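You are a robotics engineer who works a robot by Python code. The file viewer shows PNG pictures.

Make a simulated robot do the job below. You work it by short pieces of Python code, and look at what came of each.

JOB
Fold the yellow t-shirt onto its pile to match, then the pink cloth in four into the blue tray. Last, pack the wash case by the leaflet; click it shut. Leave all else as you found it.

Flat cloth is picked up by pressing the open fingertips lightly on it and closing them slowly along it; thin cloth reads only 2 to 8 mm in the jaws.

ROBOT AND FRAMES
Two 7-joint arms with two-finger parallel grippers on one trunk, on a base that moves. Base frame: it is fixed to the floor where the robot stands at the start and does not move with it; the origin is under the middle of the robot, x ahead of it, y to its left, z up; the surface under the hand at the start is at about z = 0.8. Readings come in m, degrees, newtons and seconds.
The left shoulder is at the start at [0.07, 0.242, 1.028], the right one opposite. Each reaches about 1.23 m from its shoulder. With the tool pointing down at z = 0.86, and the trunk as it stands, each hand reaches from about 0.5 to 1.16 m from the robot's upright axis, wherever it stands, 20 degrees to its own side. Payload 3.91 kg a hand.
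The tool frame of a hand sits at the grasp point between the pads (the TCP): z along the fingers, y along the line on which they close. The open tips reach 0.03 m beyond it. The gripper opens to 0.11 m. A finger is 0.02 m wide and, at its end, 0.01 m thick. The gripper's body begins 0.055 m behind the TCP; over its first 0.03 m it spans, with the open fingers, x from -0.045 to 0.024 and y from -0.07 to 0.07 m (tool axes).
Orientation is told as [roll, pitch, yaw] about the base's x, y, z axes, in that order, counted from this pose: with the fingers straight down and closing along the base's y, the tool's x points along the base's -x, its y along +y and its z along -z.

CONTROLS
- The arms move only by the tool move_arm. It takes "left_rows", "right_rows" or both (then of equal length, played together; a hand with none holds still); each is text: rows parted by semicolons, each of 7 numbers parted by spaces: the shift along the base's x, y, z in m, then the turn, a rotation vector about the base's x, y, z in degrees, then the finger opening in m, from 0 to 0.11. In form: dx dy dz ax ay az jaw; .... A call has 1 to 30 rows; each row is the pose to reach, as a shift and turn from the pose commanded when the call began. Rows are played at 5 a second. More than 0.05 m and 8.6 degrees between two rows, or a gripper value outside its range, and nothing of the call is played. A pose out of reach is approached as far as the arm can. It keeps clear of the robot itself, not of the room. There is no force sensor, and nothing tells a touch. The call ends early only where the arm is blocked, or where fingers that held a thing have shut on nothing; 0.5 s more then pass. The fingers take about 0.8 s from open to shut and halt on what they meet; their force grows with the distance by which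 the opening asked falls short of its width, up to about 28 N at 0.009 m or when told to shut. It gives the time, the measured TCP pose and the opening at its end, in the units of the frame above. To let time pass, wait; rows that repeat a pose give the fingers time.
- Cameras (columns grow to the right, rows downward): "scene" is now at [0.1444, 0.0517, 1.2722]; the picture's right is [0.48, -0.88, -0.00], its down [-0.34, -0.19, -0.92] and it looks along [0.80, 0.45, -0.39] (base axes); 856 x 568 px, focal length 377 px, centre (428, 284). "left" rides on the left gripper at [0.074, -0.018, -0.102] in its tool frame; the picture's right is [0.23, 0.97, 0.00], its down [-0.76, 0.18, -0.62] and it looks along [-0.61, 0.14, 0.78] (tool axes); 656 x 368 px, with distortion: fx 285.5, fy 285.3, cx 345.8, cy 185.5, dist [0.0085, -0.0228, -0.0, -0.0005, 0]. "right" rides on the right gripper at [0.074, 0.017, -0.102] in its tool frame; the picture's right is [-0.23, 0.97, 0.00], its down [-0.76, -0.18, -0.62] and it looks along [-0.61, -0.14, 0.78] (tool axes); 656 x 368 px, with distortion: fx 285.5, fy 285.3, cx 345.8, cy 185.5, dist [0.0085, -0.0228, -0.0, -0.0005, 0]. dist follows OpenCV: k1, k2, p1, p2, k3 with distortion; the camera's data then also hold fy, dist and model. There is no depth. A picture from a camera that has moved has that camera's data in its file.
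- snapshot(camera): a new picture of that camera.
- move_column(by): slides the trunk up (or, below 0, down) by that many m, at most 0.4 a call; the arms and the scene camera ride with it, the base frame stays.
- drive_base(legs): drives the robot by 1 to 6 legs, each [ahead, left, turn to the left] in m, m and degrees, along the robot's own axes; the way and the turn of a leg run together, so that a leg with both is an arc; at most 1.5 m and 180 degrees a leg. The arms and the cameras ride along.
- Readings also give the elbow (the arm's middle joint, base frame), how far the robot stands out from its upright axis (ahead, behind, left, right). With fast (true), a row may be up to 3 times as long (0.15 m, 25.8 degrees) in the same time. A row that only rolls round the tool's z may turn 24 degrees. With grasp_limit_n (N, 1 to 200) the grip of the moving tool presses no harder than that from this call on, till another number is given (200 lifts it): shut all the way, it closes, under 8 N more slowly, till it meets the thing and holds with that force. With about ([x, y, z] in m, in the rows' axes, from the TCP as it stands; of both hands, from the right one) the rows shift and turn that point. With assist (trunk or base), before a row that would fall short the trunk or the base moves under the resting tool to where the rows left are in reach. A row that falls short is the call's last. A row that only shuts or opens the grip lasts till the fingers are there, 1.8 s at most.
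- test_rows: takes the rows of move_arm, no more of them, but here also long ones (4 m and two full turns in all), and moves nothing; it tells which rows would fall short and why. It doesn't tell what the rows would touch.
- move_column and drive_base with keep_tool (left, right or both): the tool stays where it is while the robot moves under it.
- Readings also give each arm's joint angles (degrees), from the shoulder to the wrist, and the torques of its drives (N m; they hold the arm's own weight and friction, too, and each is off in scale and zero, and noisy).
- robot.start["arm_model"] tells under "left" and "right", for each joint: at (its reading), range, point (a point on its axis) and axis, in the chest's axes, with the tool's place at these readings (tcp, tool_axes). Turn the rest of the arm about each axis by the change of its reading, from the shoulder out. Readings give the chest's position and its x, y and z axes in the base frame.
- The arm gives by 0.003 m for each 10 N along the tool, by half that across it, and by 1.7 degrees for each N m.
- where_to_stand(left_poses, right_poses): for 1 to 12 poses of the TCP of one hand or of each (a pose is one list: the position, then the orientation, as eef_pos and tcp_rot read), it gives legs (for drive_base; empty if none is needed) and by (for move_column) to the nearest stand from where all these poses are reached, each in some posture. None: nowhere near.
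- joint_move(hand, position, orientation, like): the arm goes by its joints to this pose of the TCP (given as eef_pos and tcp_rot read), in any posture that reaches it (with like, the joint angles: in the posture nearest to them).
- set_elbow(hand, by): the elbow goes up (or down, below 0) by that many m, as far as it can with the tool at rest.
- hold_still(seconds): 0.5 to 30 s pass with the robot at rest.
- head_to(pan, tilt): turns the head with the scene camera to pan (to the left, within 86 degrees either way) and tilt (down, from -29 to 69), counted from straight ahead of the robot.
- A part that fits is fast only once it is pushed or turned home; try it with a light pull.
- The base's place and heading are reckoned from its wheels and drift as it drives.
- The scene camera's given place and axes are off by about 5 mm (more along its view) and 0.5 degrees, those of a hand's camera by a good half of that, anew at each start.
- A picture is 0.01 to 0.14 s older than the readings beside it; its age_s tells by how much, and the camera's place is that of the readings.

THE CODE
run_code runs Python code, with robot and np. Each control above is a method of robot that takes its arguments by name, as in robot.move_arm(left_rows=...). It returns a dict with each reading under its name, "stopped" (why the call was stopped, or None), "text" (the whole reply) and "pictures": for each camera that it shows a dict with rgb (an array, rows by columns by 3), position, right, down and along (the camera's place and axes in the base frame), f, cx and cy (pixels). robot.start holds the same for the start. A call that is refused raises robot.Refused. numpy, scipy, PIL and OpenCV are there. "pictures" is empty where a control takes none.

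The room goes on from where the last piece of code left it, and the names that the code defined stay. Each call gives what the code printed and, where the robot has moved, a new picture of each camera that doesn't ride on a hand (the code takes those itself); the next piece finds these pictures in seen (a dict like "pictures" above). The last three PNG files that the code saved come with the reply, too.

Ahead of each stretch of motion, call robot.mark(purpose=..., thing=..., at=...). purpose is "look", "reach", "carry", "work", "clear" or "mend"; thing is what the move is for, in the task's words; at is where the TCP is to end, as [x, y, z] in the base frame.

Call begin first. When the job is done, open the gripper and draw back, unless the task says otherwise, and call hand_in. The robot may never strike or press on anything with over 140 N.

Request:
begin()

```text
The code runs in /workdir/runs/start0.
time: 0.0
left_eef_pos: [0.5766, 0.7175, 0.9908]
left_tcp_rot: [0.0, 0.0, 0.3]
left_opening: 0.1098
left_joint angles: [8.1, 84.7, 14.4, 103.5, 89.7, -112.7, 13.4]
left_joint torques: [26.14, 64.75, 22.02, 0.6, 0.35, 0.15, 0.11]
left_elbow: [0.111, 0.782, 0.993]
right_eef_pos: [0.7557, 0.0246, 0.9852]
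right_tcp_rot: [-0.1, 0.1, 0.0]
right_opening: 0.1098
right_joint angles: [99.8, 25.5, -86.1, 97.6, -80.4, 96.5, -107.1]
right_joint torques: [48.69, 0.15, 16.58, -2.3, -0.04, 0.08, 0.03]
right_elbow: [0.566, -0.442, 1.117]
trunk travel left (down, up): [-0.473, 0.467]
robot x, y, heading: [-0.0021, 0.0, 0.2]
stands out: [0.81, 0.27, 0.86, 0.52]
chest position: [0.0084, 0.0043, 1.0277]
chest axes: [[1.0, -0.0002, -0.0082], [0.0002, 1.0, -0.0041], [0.0082, 0.0041, 1.0]]
head pan, tilt: [28.9, 22.6]
at 0 s; pictures: scene
```

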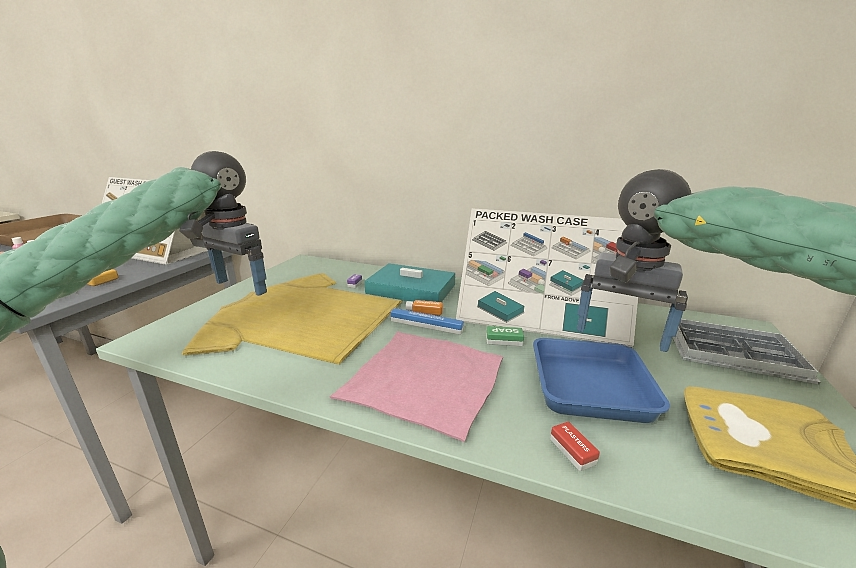

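```python
import numpy as np, cv2, json
from PIL import Image
s=robot.start
print({k:(v if k not in('pictures','text') else '...') for k,v in s.items()})
p=s['pictures']['scene']
print({k:v for k,v in p.items() if k!='rgb'})
def save(img,name,box=None,z=1):
    im=Image.fromarray(img)
    if box: im=im.crop(box)
    if z!=1: im=im.resize((int(im.width*z),int(im.height*z)),Image.LANCZOS)
    im.save(name)
save(p['rgb'],'a.png',(440,190,680,360),5)
save(p['rgb'],'b.png',(160,230,540,450),3.5)
save(p['rgb'],'c.png',(520,290,856,530),4)
import os; print(os.getcwd())
```

```text
{'stopped': None, 'text': '...', 'time': 0.0, 'left_eef_pos': [0.5766, 0.7175, 0.9908], 'left_tcp_rot': [0.0, 0.0, 0.3], 'left_opening': 0.1098, 'left_joint angles': [8.1, 84.7, 14.4, 103.5, 89.7, -112.7, 13.4], 'left_joint torques': [26.14, 64.75, 22.02, 0.6, 0.35, 0.15, 0.11], 'left_elbow': [0.111, 0.782, 0.993], 'right_eef_pos': [0.7557, 0.0246, 0.9852], 'right_tcp_rot': [-0.1, 0.1, 0.0], 'right_opening': 0.1098, 'right_joint angles': [99.8, 25.5, -86.1, 97.6, -80.4, 96.5, -107.1], 'right_joint torques': [48.69, 0.15, 16.58, -2.3, -0.04, 0.08, 0.03], 'right_elbow': [0.566, -0.442, 1.117], 'trunk travel left (down, up)': [-0.473, 0.467], 'robot x, y, heading': [-0.0021, 0.0, 0.2], 'stands out': [0.81, 0.27, 0.86, 0.52], 'chest position': [0.0084, 0.0043, 1.0277], 'chest axes': [[1.0, -0.0002, -0.0082], [0.0002, 1.0, -0.0041], [0.0082, 0.0041, 1.0]], 'head pan, tilt': [28.9, 22.6], 'pictures': '...', 'arm_model': {'left': {'at': [8.06, 84.74, 14.41, 103.55, 89.68, -112.66, 13.44], 'range': [[-66.0, 170.0], [-23.0, 147.0], [-147.0, 147.0], [2.0, 144.0], [-164.0, 164.0], [-115.0, 115.0], [-172.0, 172.0]], 'point': [[0.0616, 0.1516, 0.0019], [0.0616, 0.2382, 0.0022], [0.0638, 0.3999, -0.0118], [0.1031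, 0.7777, -0.0301], [0.2541, 0.7799, 0.0337], [0.557, 0.7077, 0.1689], [0.5579, 0.7082, 0.1139]], 'axis': [[0.0, -1.0, -0.0041], [0.989, -0.0006, 0.1482], [-0.0136, -0.9962, 0.0866], [0.3891, -0.085, -0.9172], [-0.8923, 0.2127, -0.3983], [-0.2268, -0.9739, -0.012], [-0.0164, -0.0085, 0.9998]], 'slides': [False, False, False, False, False, False, False], 'tcp': [0.5602, 0.7093, -0.021], 'tool_axes': [[-0.9998, -0.0056, -0.0165], [-0.0057, 0.9999, 0.0084], [0.0164, 0.0085, -0.9998]]}, 'right': {'at': [99.81, 25.54, -86.12, 97.58, -80.42, 96.55, -107.11], 'range': [[-66.0, 170.0], [-23.0, 147.0], [-147.0, 147.0], [2.0, 144.0], [-164.0, 164.0], [-115.0, 115.0], [-172.0, 172.0]], 'point': [[0.0616, -0.1601, 0.0006], [0.0616, -0.2468, 0.0002], [0.2056, -0.3168, 0.026], [0.557, -0.4469, 0.0917], [0.6381, -0.3068, 0.1182], [0.7367, 0.0152, 0.1606], [0.7375, 0.0156, 0.1056]], 'axis': [[0.0, -1.0, -0.0041], [0.1784, 0.0041, -0.984], [0.8878, -0.4318, 0.1591], [-0.2066, -0.0651, 0.9762], [0.2905, 0.9487, 0.1247], [-0.9557, 0.2942, -0.0121], [0.0148, 0.0067, -0.9999]], 'slides': [False, False, False, False, False, False, False], 'tcp': [0.7395, 0.0165, -0.0294], 'tool_axes': [[-0.9999, 0.0001, -0.0148], [0.0, 1.0, 0.0067], [0.0148, 0.0067, -0.9999]]}}}
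{'position': array([0.1444, 0.0517, 1.2722]), 'right': array([ 4.839e-01, -8.751e-01, -3.000e-04]), 'down': array([-0.3444, -0.1901, -0.9194]), 'along': array([ 0.8045,  0.445 , -0.3934]), 'f': 376.9, 'cx': 428.0, 'cy': 284.0, 'age_s': 0.025}
/workdir/runs/start0
at 0 s; pictures: a.png, b.png, c.png
```

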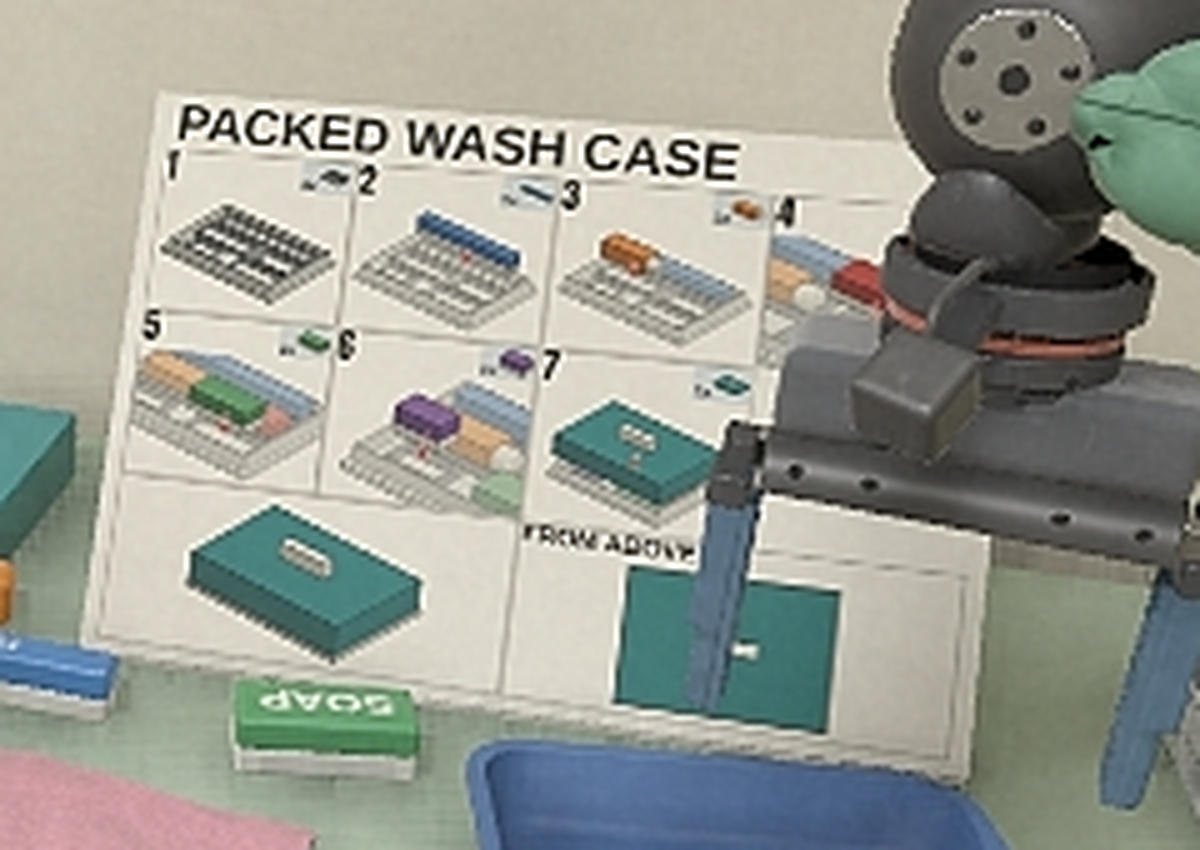

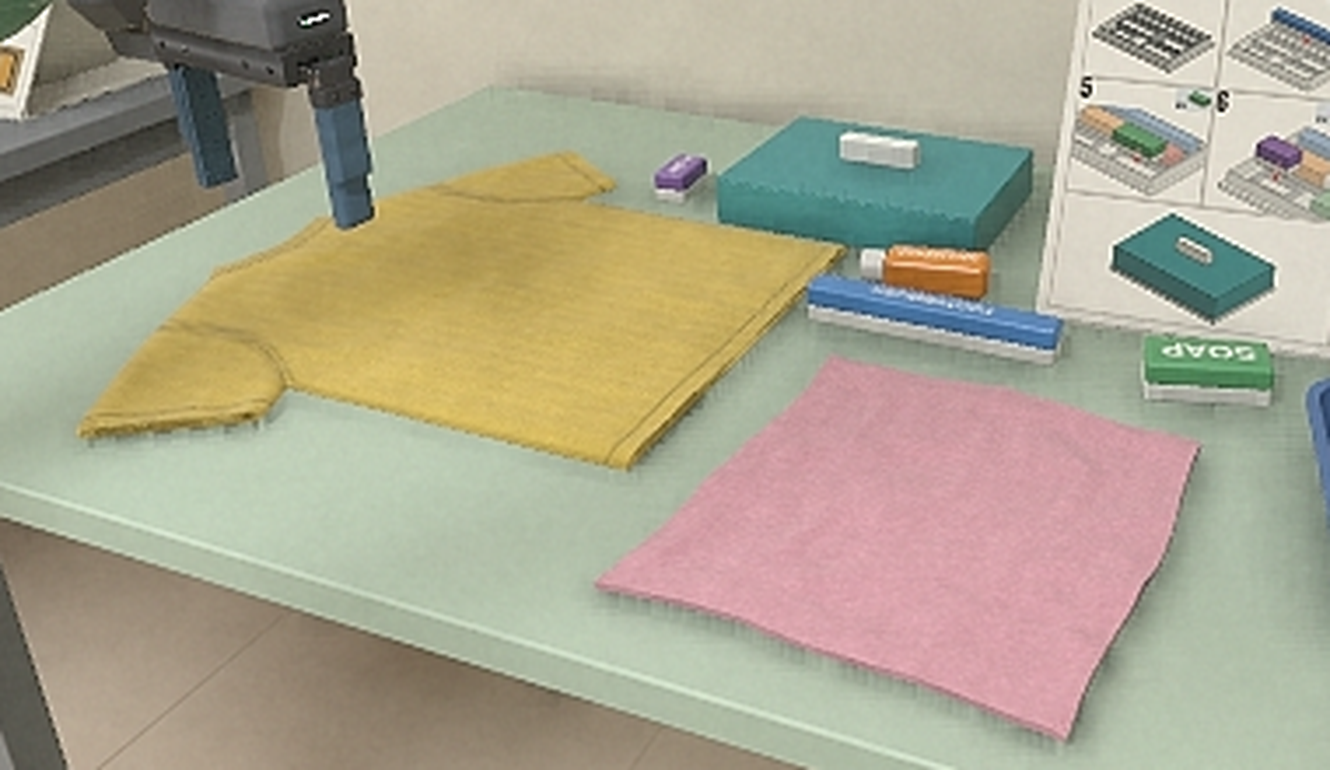

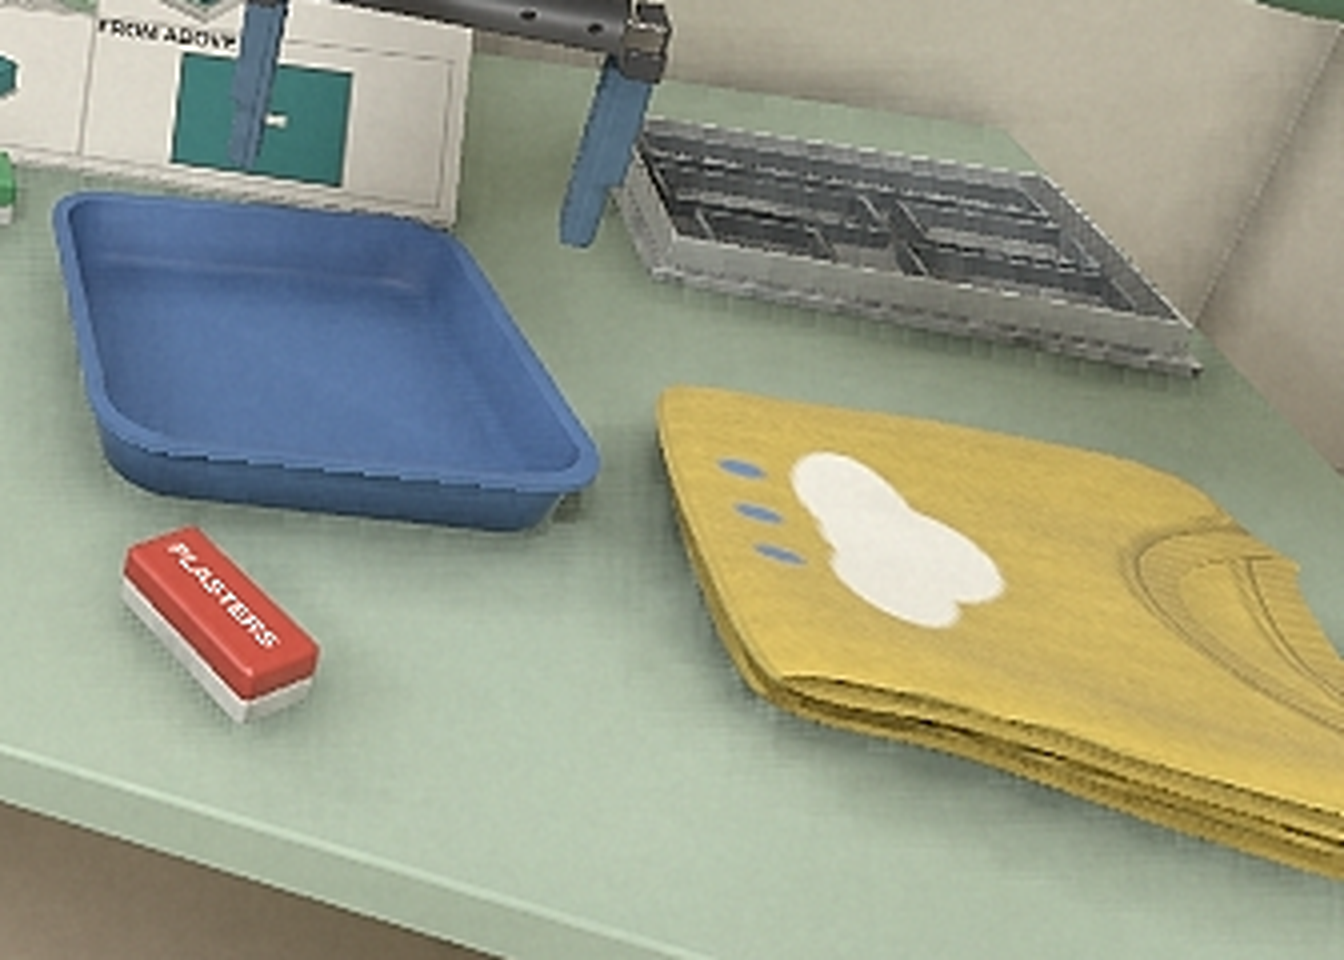

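```python
L0=robot.snapshot(camera='left'); R0=robot.snapshot(camera='right')
for r,n in((L0,'left'),(R0,'right')):
    p=r['pictures'][n]
    print({k:v for k,v in p.items() if k!='rgb'})
    save(p['rgb'],n+'.png',None,2)
print(R0['text'])
```

```text
{'position': array([0.5015, 0.7004, 1.0917]), 'right': array([-2.319e-01,  9.727e-01,  6.000e-04]), 'down': array([0.7609, 0.181 , 0.6231]), 'along': array([ 0.606 ,  0.145 , -0.7821]), 'f': 285.5, 'cx': 345.8, 'cy': 185.5, 'fy': 285.3, 'dist': array([ 0.0085, -0.0228, -0.    , -0.0005,  0.    ]), 'model': 'radial', 'age_s': 0.036}
{'position': array([0.683 , 0.0412, 1.0869]), 'right': array([ 0.2277,  0.9737, -0.0016]), 'down': array([ 0.7628, -0.1774,  0.6218]), 'along': array([ 0.6052, -0.1427, -0.7832]), 'f': 285.5, 'cx': 345.8, 'cy': 185.5, 'fy': 285.3, 'dist': array([ 0.0085, -0.0228, -0.    , -0.0005,  0.    ]), 'model': 'radial', 'age_s': 0.036}
taken
at 0 s; pictures: left.png, right.png
```

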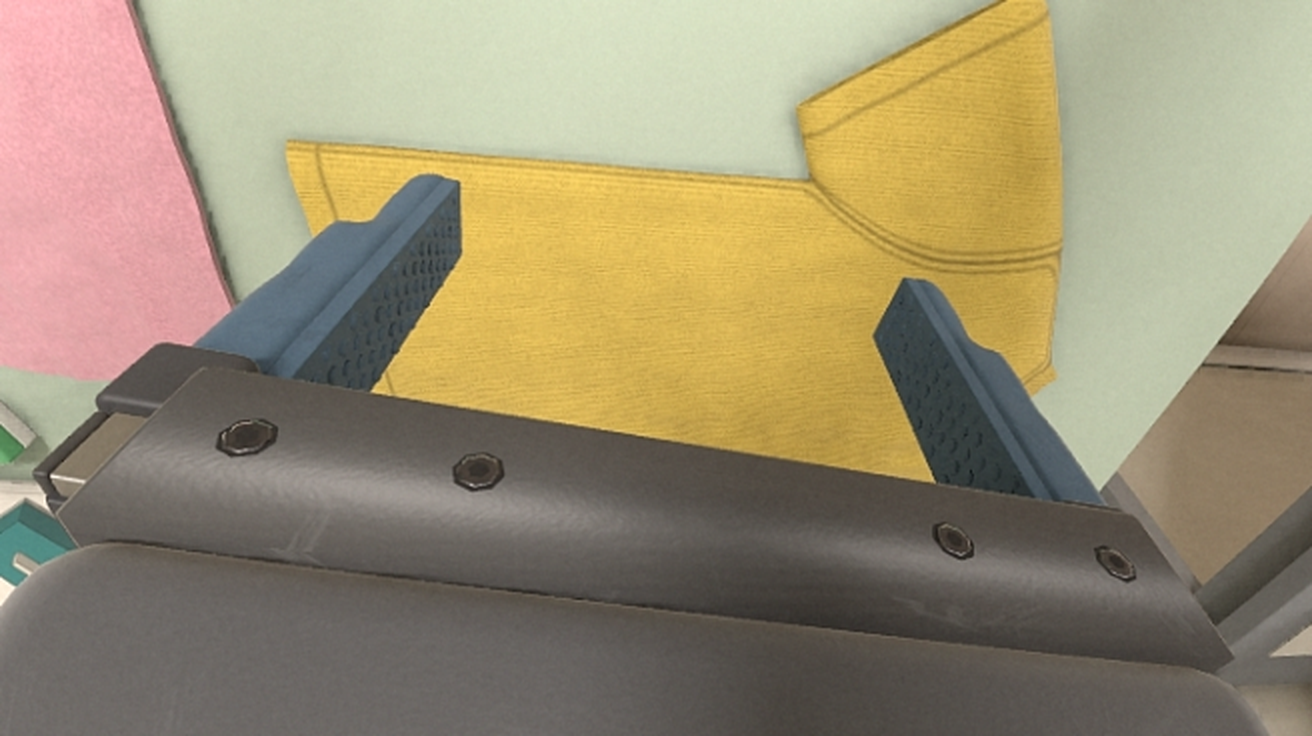

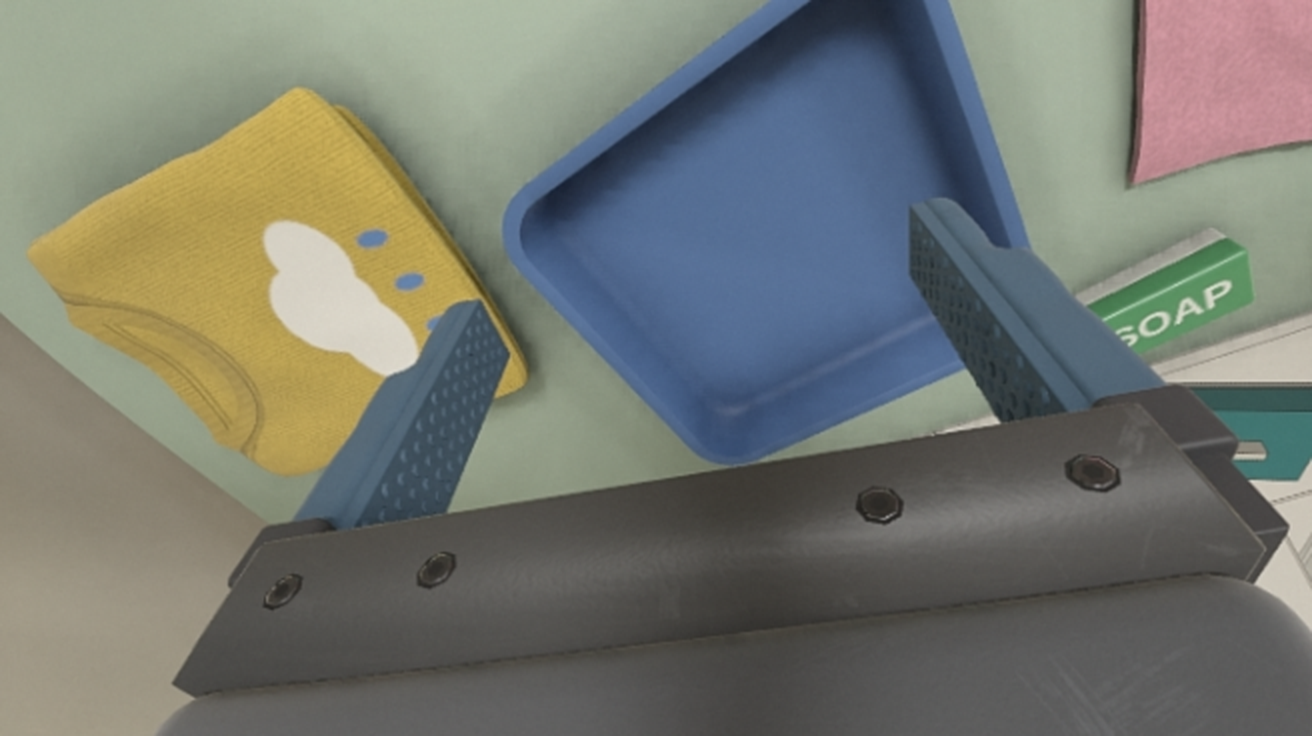

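```python
def ray(p,u,v):
    u=np.atleast_1d(np.array(u,float)); v=np.atleast_1d(np.array(v,float))
    fy=p.get('fy',p['f'])
    if 'dist' in p and p['dist'] is not None:
        K=np.array([[p['f'],0,p['cx']],[0,fy,p['cy']],[0,0,1.]])
        xy=cv2.undistortPoints(np.stack([u,v],-1).reshape(-1,1,2),K,np.array(p['dist'],float)).reshape(-1,2)
        x,y=xy[:,0],xy[:,1]
    else:
        x=(u-p['cx'])/p['f']; y=(v-p['cy'])/fy
    d=x[:,None]*np.array(p['right'])+y[:,None]*np.array(p['down'])+np.array(p['along'])
    return d/np.linalg.norm(d,axis=1,keepdims=True)
def onz(p,u,v,z):
    d=ray(p,u,v); o=np.array(p['position'])
    t=(z-o[2])/d[:,2]
    r=o+d*t[:,None]
    return r[0] if len(r)==1 else r
def proj(p,P):
    P=np.array(P,float); q=P-np.array(p['position'])
    z=q@np.array(p['along']); x=q@np.array(p['right'])/z; y=q@np.array(p['down'])/z
    bad=z<=0.01
    if 'dist' in p and p['dist'] is not None:
        k1,k2,p1,p2,k3=p['dist']; r2=x*x+y*y
        bad=bad|(r2>2.6)
        f=1+k1*r2+k2*r2*r2+k3*r2**3
        x,y=x*f+2*p1*x*y+p2*(r2+2*x*x), y*f+p1*(r2+2*y*y)+2*p2*x*y
    u=p['f']*x+p['cx']; v=p.get('fy',p['f'])*y+p['cy']
    u=np.where(bad,-1e4,u); v=np.where(bad,-1e4,v)
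    return np.stack([u,v],-1)
def tri(*obs):
    A=np.zeros((3,3)); b=np.zeros(3); rs=[]
    for p,u,v in obs:
        d=ray(p,u,v)[0]; M=np.eye(3)-np.outer(d,d); o=np.array(p['position']); A+=M; b+=M@o; rs.append((M,o))
    X=np.linalg.solve(A,b)
    return X,[round(float(np.linalg.norm(M@(X-o))),4) for M,o in rs]
def ortho(p,x0,x1,y0,y1,z,res=0.001,grid=0.05,name=None,marks=None):
    # picture: up = +x, left = +y
    xs=np.arange(x1,x0,-res); ys=np.arange(y1,y0,-res)
    X,Y=np.meshgrid(xs,ys,indexing='ij')
    uv=proj(p,np.stack([X,Y,np.full_like(X,z)],-1)).astype(np.float32)
    im=cv2.remap(p['rgb'],uv[...,0],uv[...,1],cv2.INTER_CUBIC)
    im=np.ascontiguousarray(im)
    if grid:
        ov=im.copy()
        for gx in np.arange(np.ceil(x0/grid)*grid,x1,grid):
            r=int(round((x1-gx)/res)); cv2.line(ov,(0,r),(im.shape[1],r),(0,0,0),1)
        for gy in np.arange(np.ceil(y0/grid)*grid,y1,grid):
            c=int(round((y1-gy)/res)); cv2.line(ov,(c,0),(c,im.shape[0]),(0,0,0),1)
        im=cv2.addWeighted(im,0.75,ov,0.25,0)
        for gx in np.arange(np.ceil(x0/grid)*grid,x1,grid):
            r=int(round((x1-gx)/res)); cv2.putText(im,'%.2f'%gx,(2,r-2),cv2.FONT_HERSHEY_SIMPLEX,0.4,(255,0,0),1,cv2.LINE_AA)
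        for gy in np.arange(np.ceil(y0/grid)*grid,y1,grid):
            c=int(round((y1-gy)/res)); cv2.putText(im,'%.2f'%gy,(c+2,12),cv2.FONT_HERSHEY_SIMPLEX,0.4,(255,0,0),1,cv2.LINE_AA)
    if marks is not None:
        for m in marks:
            cv2.drawMarker(im,(int(round((y1-m[1])/res)),int(round((x1-m[0])/res))),(255,0,255),cv2.MARKER_CROSS,12,1)
    if name: Image.fromarray(im).save(name)
    return im
S0=s['pictures']['scene']; PL=L0['pictures']['left']; PR=R0['pictures']['right']
# shirt hem corner near: scene (160+628/3.5,230+468/3.5) ; left (287/2,141/2)
print(tri((S0,160+628/3.5,230+466/3.5),(PL,287/2,141/2)))
print(tri((S0,160+288/3.5,230+386/3.5),(PL,810/2,181/2)))
print(tri((S0,160+1200/3.5,230+444/3.5),(PR,1133/2,184/2)))
print(tri((S0,520+741/4,290+468/4),(PR,437/2,324/2)))
print(tri((S0,520+760/4,290+514/4),(PR,409/2,281/2)))
print(tri((S0,520+778/4,290+553/4),(PR,372/2,238/2)))
ortho(S0,0.3,1.3,-0.45,1.15,0.8,res=0.00115,name='a.png');
```

```text
(array([0.62857701, 0.53144771, 0.81119776]), [0.0015, 0.0015])
(array([0.58638658, 0.78004992, 0.81641816]), [0.0001, 0.0001])
(array([0.84332057, 0.24608302, 0.79118995]), [0.003, 0.003])
(array([ 0.8116458 , -0.1193013 ,  0.83616279]), [0.0072, 0.0072])
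(array([ 0.78781874, -0.12389441,  0.83205585]), [0.0063, 0.0063])
(array([ 0.76197508, -0.12677309,  0.83467175]), [0.0065, 0.0065])
at 0 s; pictures: a.png
```

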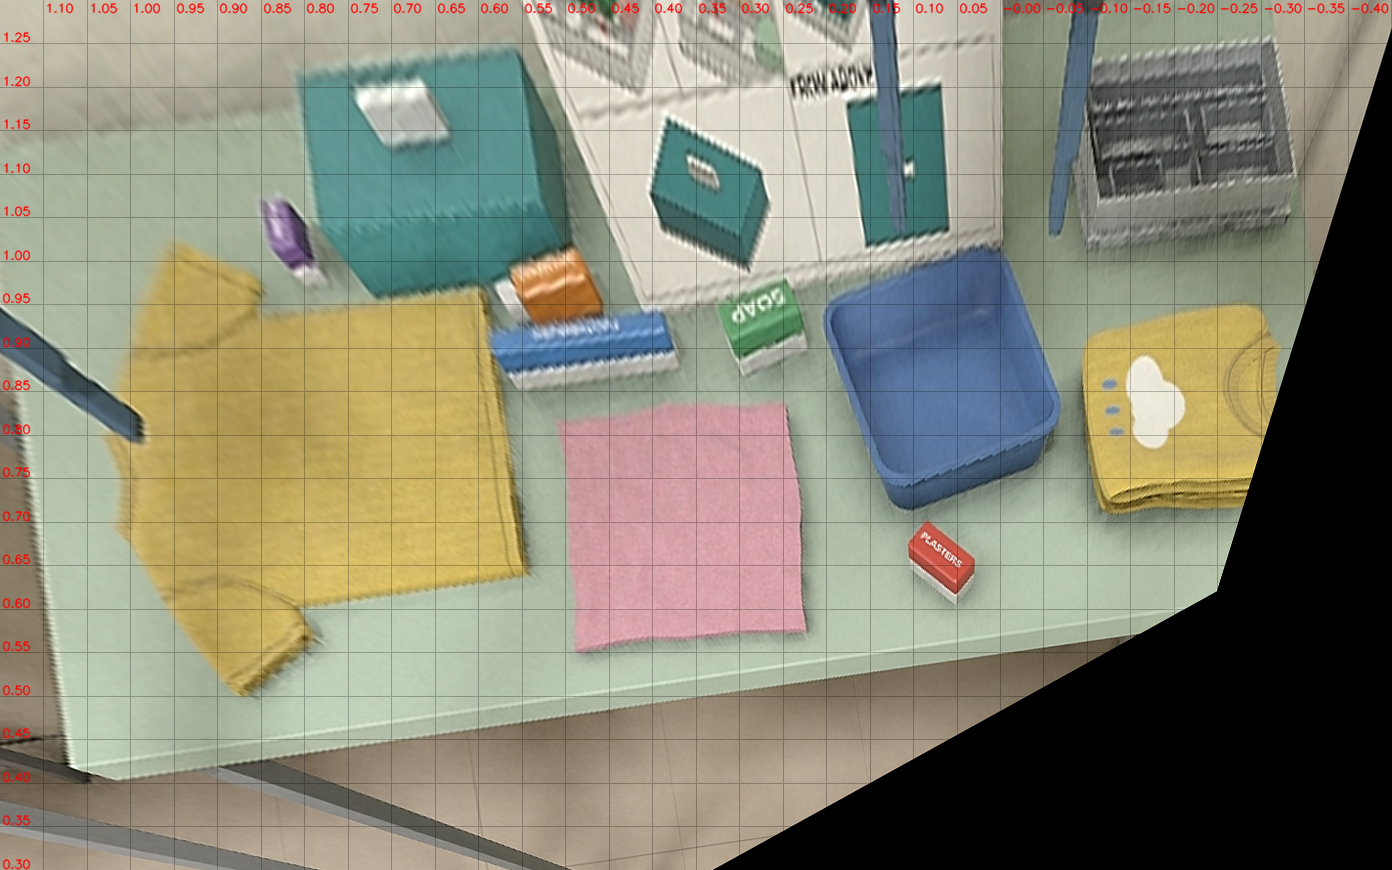

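```python
robot.mark(purpose='look',thing='pile of t-shirts and wash case',at=[0.7557,0.0246,0.9852])
r=robot.head_to(pan=-12,tilt=32)
print(r['text'])
S1=r['pictures'].get('scene') or robot.snapshot(camera='scene')['pictures']['scene']
ortho(S1,0.55,1.25,-0.5,0.25,0.83,res=0.0007,name='a.png');
ortho(PR,0.55,1.05,-0.45,0.25,0.83,res=0.0007,name='b.png');
```

```text
time: 1.5
left_eef_pos: [0.5768, 0.7182, 0.9907]
left_tcp_rot: [0.0, 0.0, 0.4]
left_opening: 0.1098
left_joint angles: [8.3, 84.8, 14.2, 103.4, 89.7, -112.7, 13.4]
left_joint torques: [27.26, 65.39, 22.2, 0.57, 0.31, -0.1, -0.09]
left_elbow: [0.112, 0.782, 0.994]
right_eef_pos: [0.7558, 0.0243, 0.9852]
right_tcp_rot: [-0.2, 0.1, 0.0]
right_opening: 0.1098
right_joint angles: [99.8, 25.5, -86.1, 97.5, -80.4, 96.6, -107.1]
right_joint torques: [49.51, 2.1, 16.52, -1.61, 0.3, -0.27, 0.0]
right_elbow: [0.566, -0.442, 1.117]
trunk travel left (down, up): [-0.473, 0.467]
robot x, y, heading: [-0.0021, 0.0, 0.2]
stands out: [0.81, 0.27, 0.86, 0.52]
chest position: [0.0084, 0.0042, 1.0277]
chest axes: [[1.0, -0.0002, -0.0082], [0.0001, 1.0, -0.0041], [0.0082, 0.0041, 1.0]]
head pan, tilt: [-12.0, 32.0]
at 1 s; pictures: scene, a.png, b.png
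```

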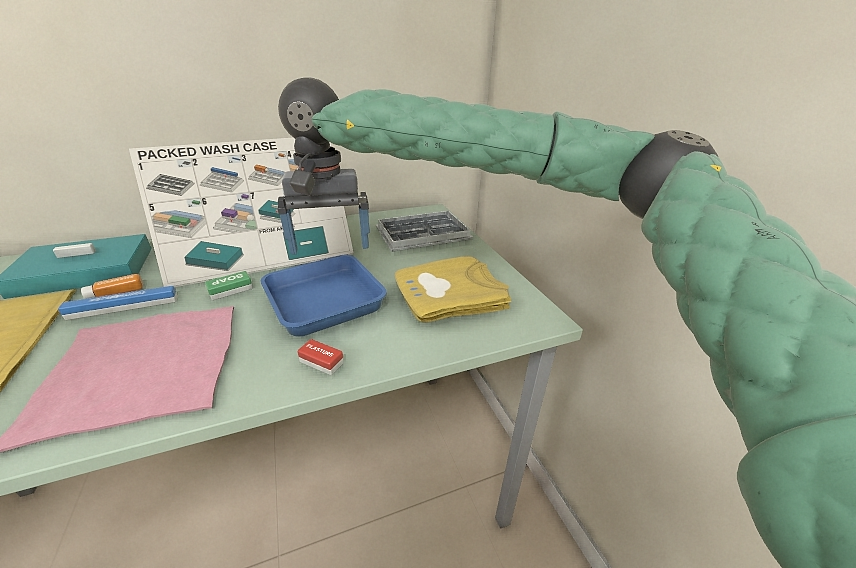

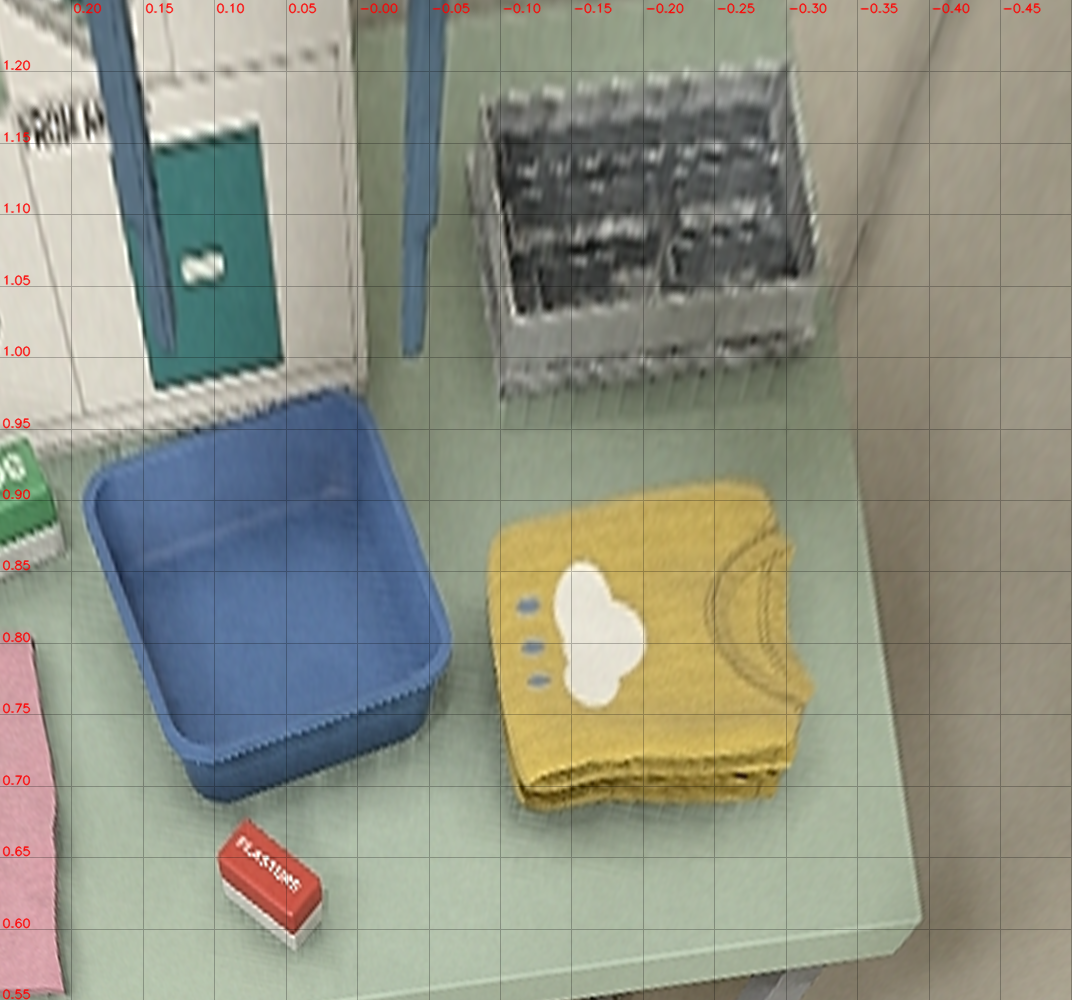

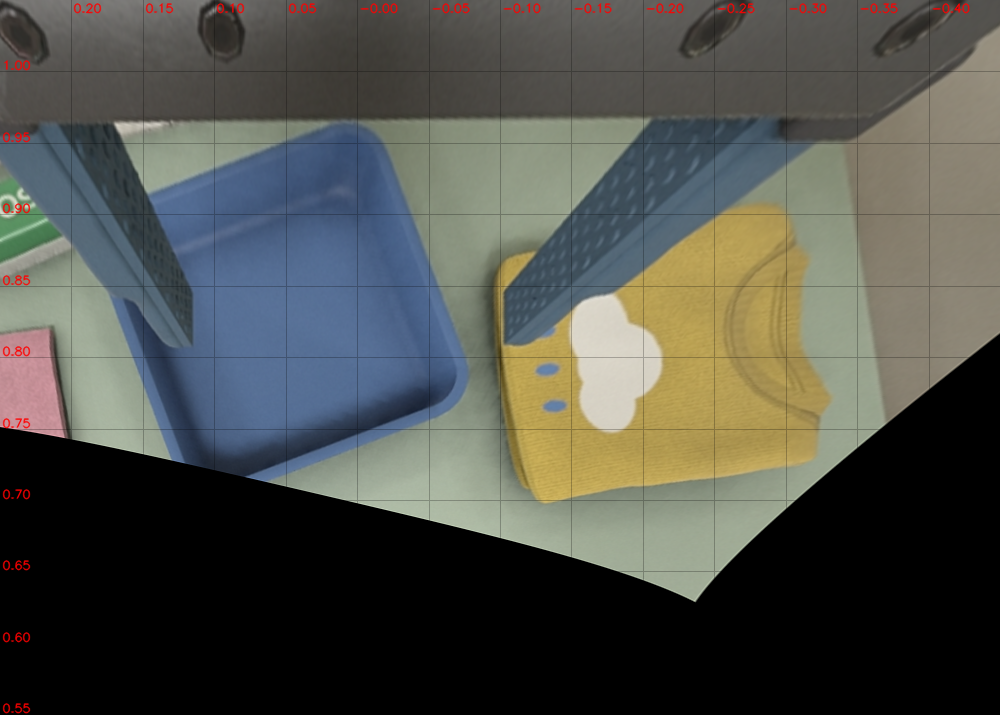

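```python
save(S1['rgb'],'a.png',(365,195,535,335),8)
save(S0['rgb'],'b.png',(670,370,856,520),7)
print('wall base',onz(S1,[462,540,596],[371,485,567],0.0))
print('corner vertical', onz(S1,478,200,0.8), ray(S1,478,200), ray(S1,497,5))
print('table corners', onz(S1,583,330,0.8), onz(S1,0,482,0.8), onz(S1,440,205,0.8))
print('leg foot',onz(S1,503,526,0), onz(S1,25,496,0),onz(S1,432,384,0))
print('legs S0',onz(S0,205,563,0),onz(S0,122,521,0),onz(S0,92,354,0))
print('table left',onz(S0,97,350,0.8),onz(S0,300,255,0.8))
save(S0['rgb'],'c.png',(0,160,260,360),5)
```

```text
wall base [[ 1.32945329 -0.43029266  0.        ]
 [ 0.76745984 -0.54012078  0.        ]
 [ 0.51457105 -0.58925899  0.        ]]
corner vertical [ 1.35430901 -0.45061649  0.8       ] [[ 0.8853201  -0.32120863 -0.3362043 ]] [[ 0.93517489 -0.34693171  0.07131834]]
table corners [ 0.63556786 -0.42127082  0.8       ] [0.51457832 0.44411888 0.8       ] [ 1.33263255 -0.30898724  0.8       ]
leg foot [ 0.67164255 -0.36938568  0.        ] [1.07959373 1.13240491 0.        ] [ 1.28096625 -0.27925589  0.        ]
legs S0 [0.45628641 1.02562615 0.        ] [0.39989701 1.40858722 0.        ] [0.84187326 2.73609897 0.        ]
table left [0.41642134 1.05742703 0.8       ] [1.12034512 1.15963484 0.8       ]
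at 1 s; pictures: a.png, b.png, c.png
```

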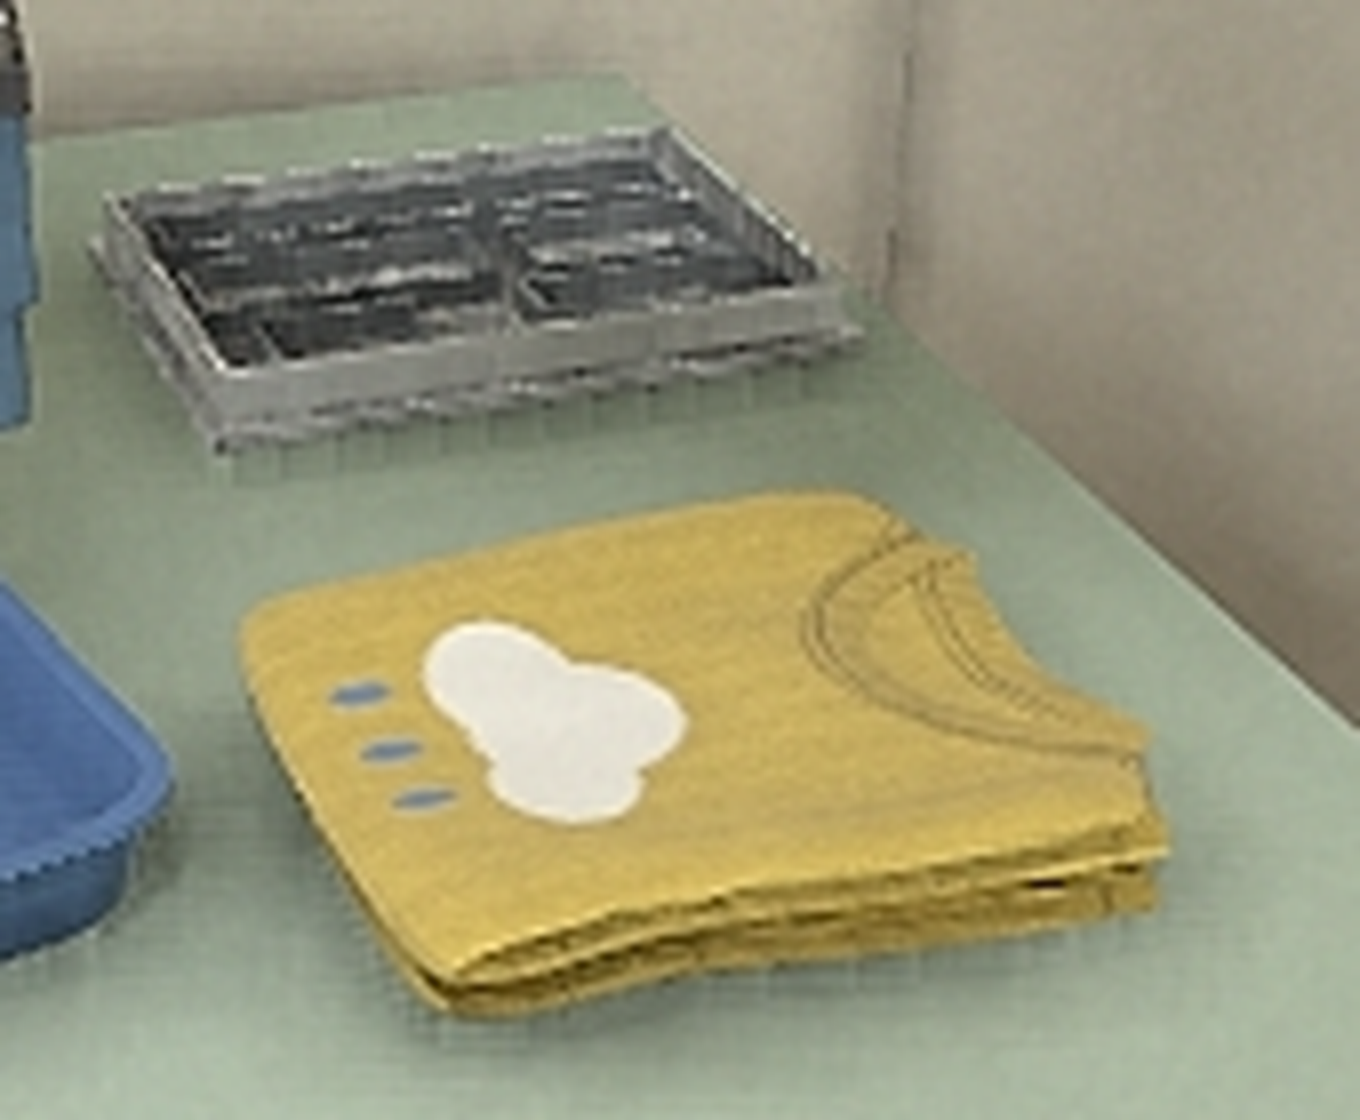

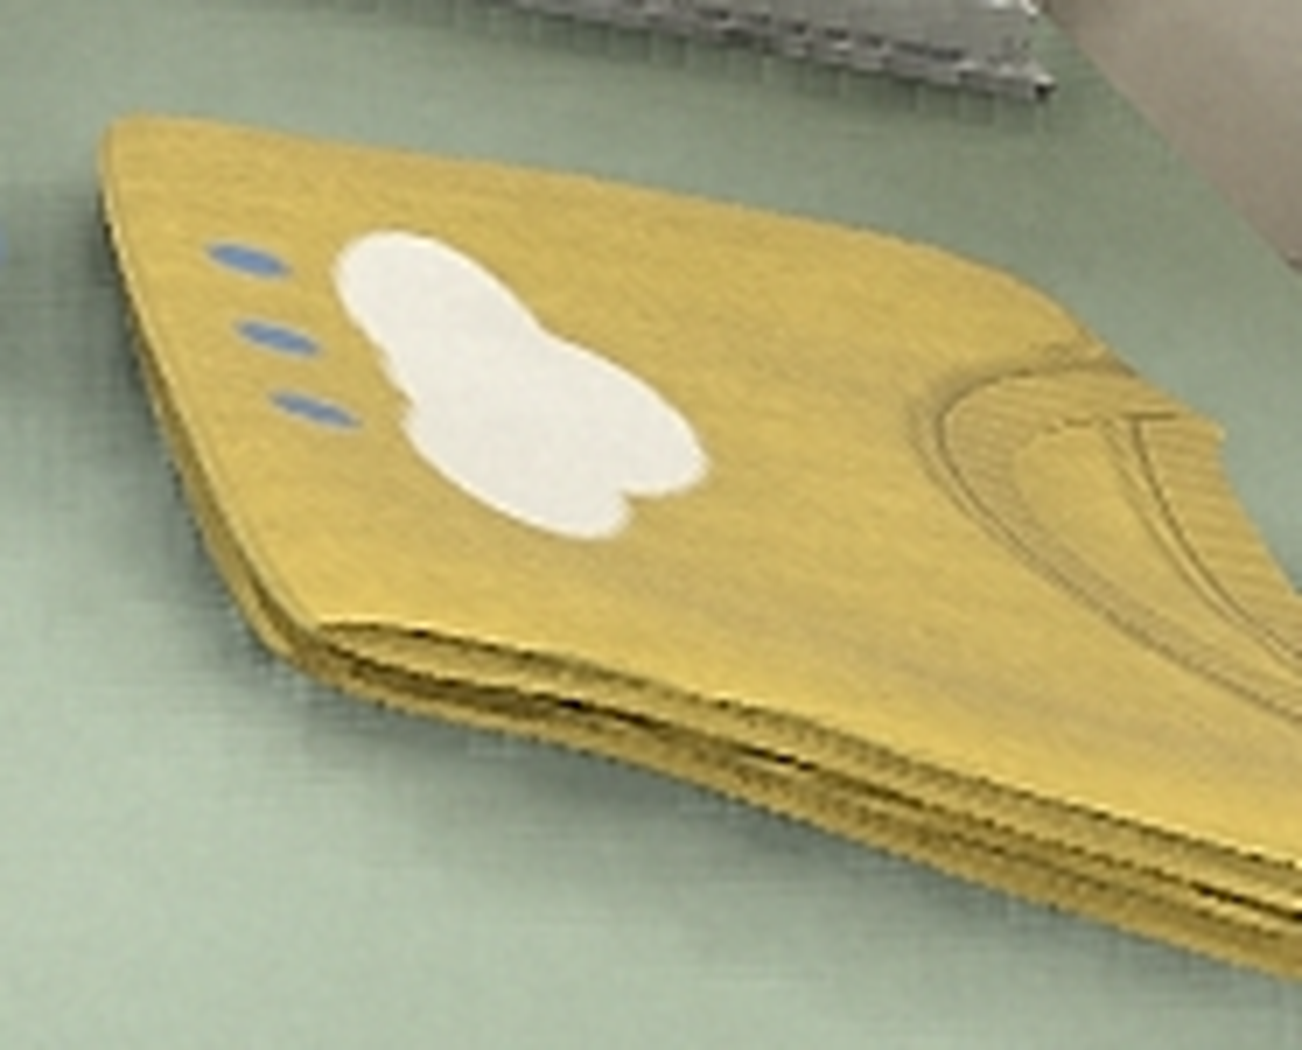

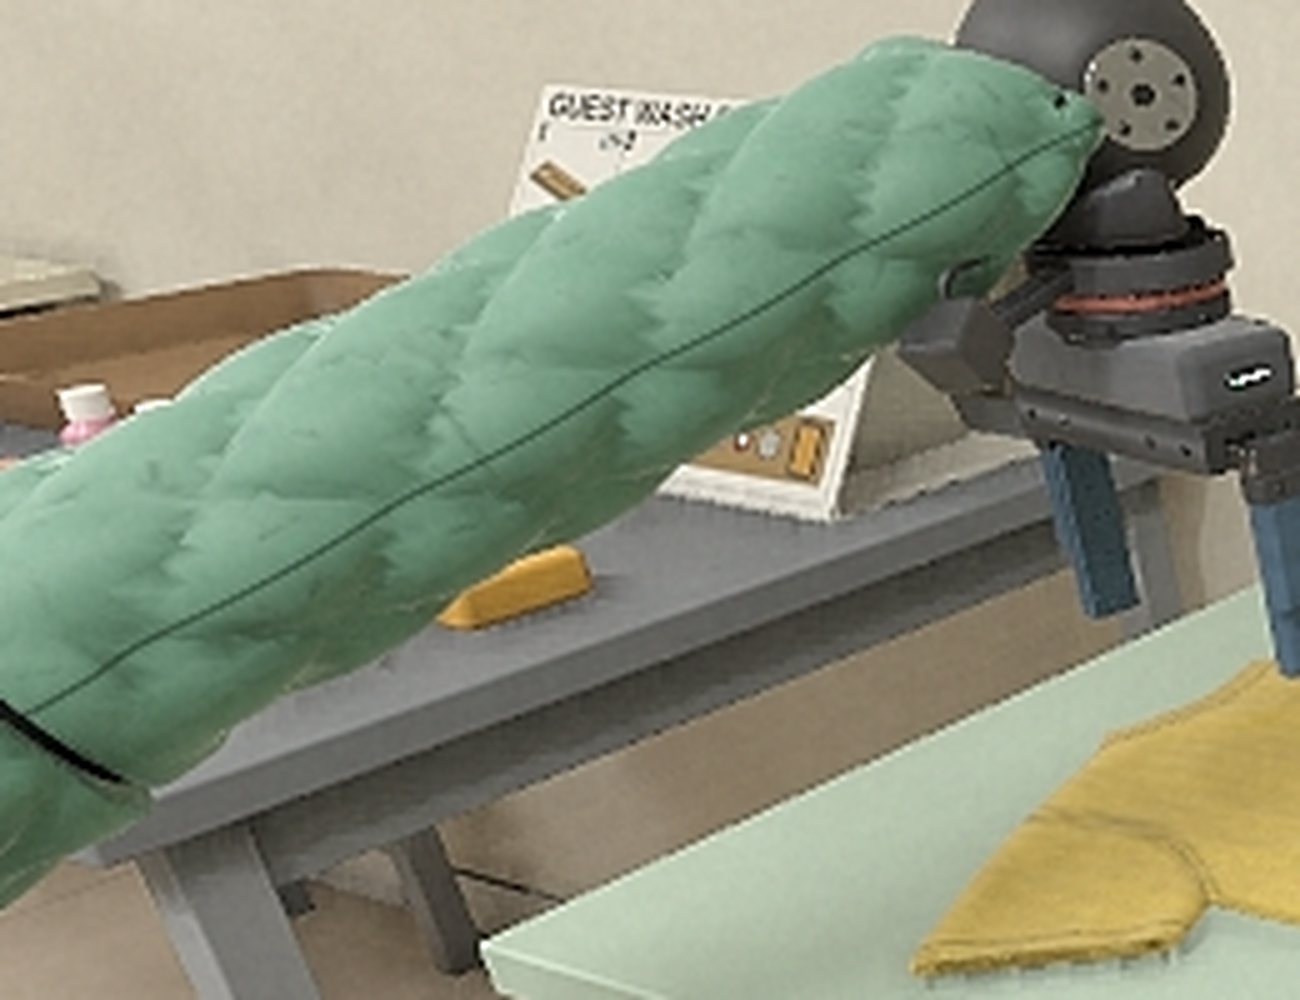

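```python
from scipy.spatial.transform import Rotation as Rot
TH=np.radians(8.1)
def RZ(a): 
    c,s_=np.cos(a),np.sin(a); return np.array([[c,-s_,0],[s_,c,0],[0,0,1.]])
TB=RZ(TH)   # table -> base
def T2B(P): return np.array(P,float)@TB.T
def B2T(P): return np.array(P,float)@TB
def tp(p):
    q=dict(p)
    for k in('position','right','down','along'): q[k]=B2T(p[k])
    return q
ortho(tp(S0),0.52,1.3,0.05,1.05,0.803,res=0.0008,name='a.png');
ortho(tp(PL),0.52,1.0,0.25,1.05,0.803,res=0.0007,name='b.png');
r=robot.test_rows(left_rows='0 0.1 -0.05 0 0 0 0.05; 0 0.15 -0.15 0 0 90 0.05')
print(r)
print(robot.where_to_stand(left_poses=[[0.54,0.865,0.83,0,0,8],[0.98,0.92,0.83,0,0,8]],right_poses=[[0.65,0.57,0.83,0,0,8],[0.95,0.6,0.83,0,0,8]]))
```

```text
{'stopped': None, 'text': 'every row is in reach', 'every row is in reach': '', 'pictures': {}}
{'stopped': None, 'text': 'legs: [[0.3, 0.225, 0.0]]\nby: 0.0', 'legs': [[0.3, 0.225, 0.0]], 'by': 0.0, 'pictures': {}}
at 1 s; pictures: scene, a.png, b.png
```

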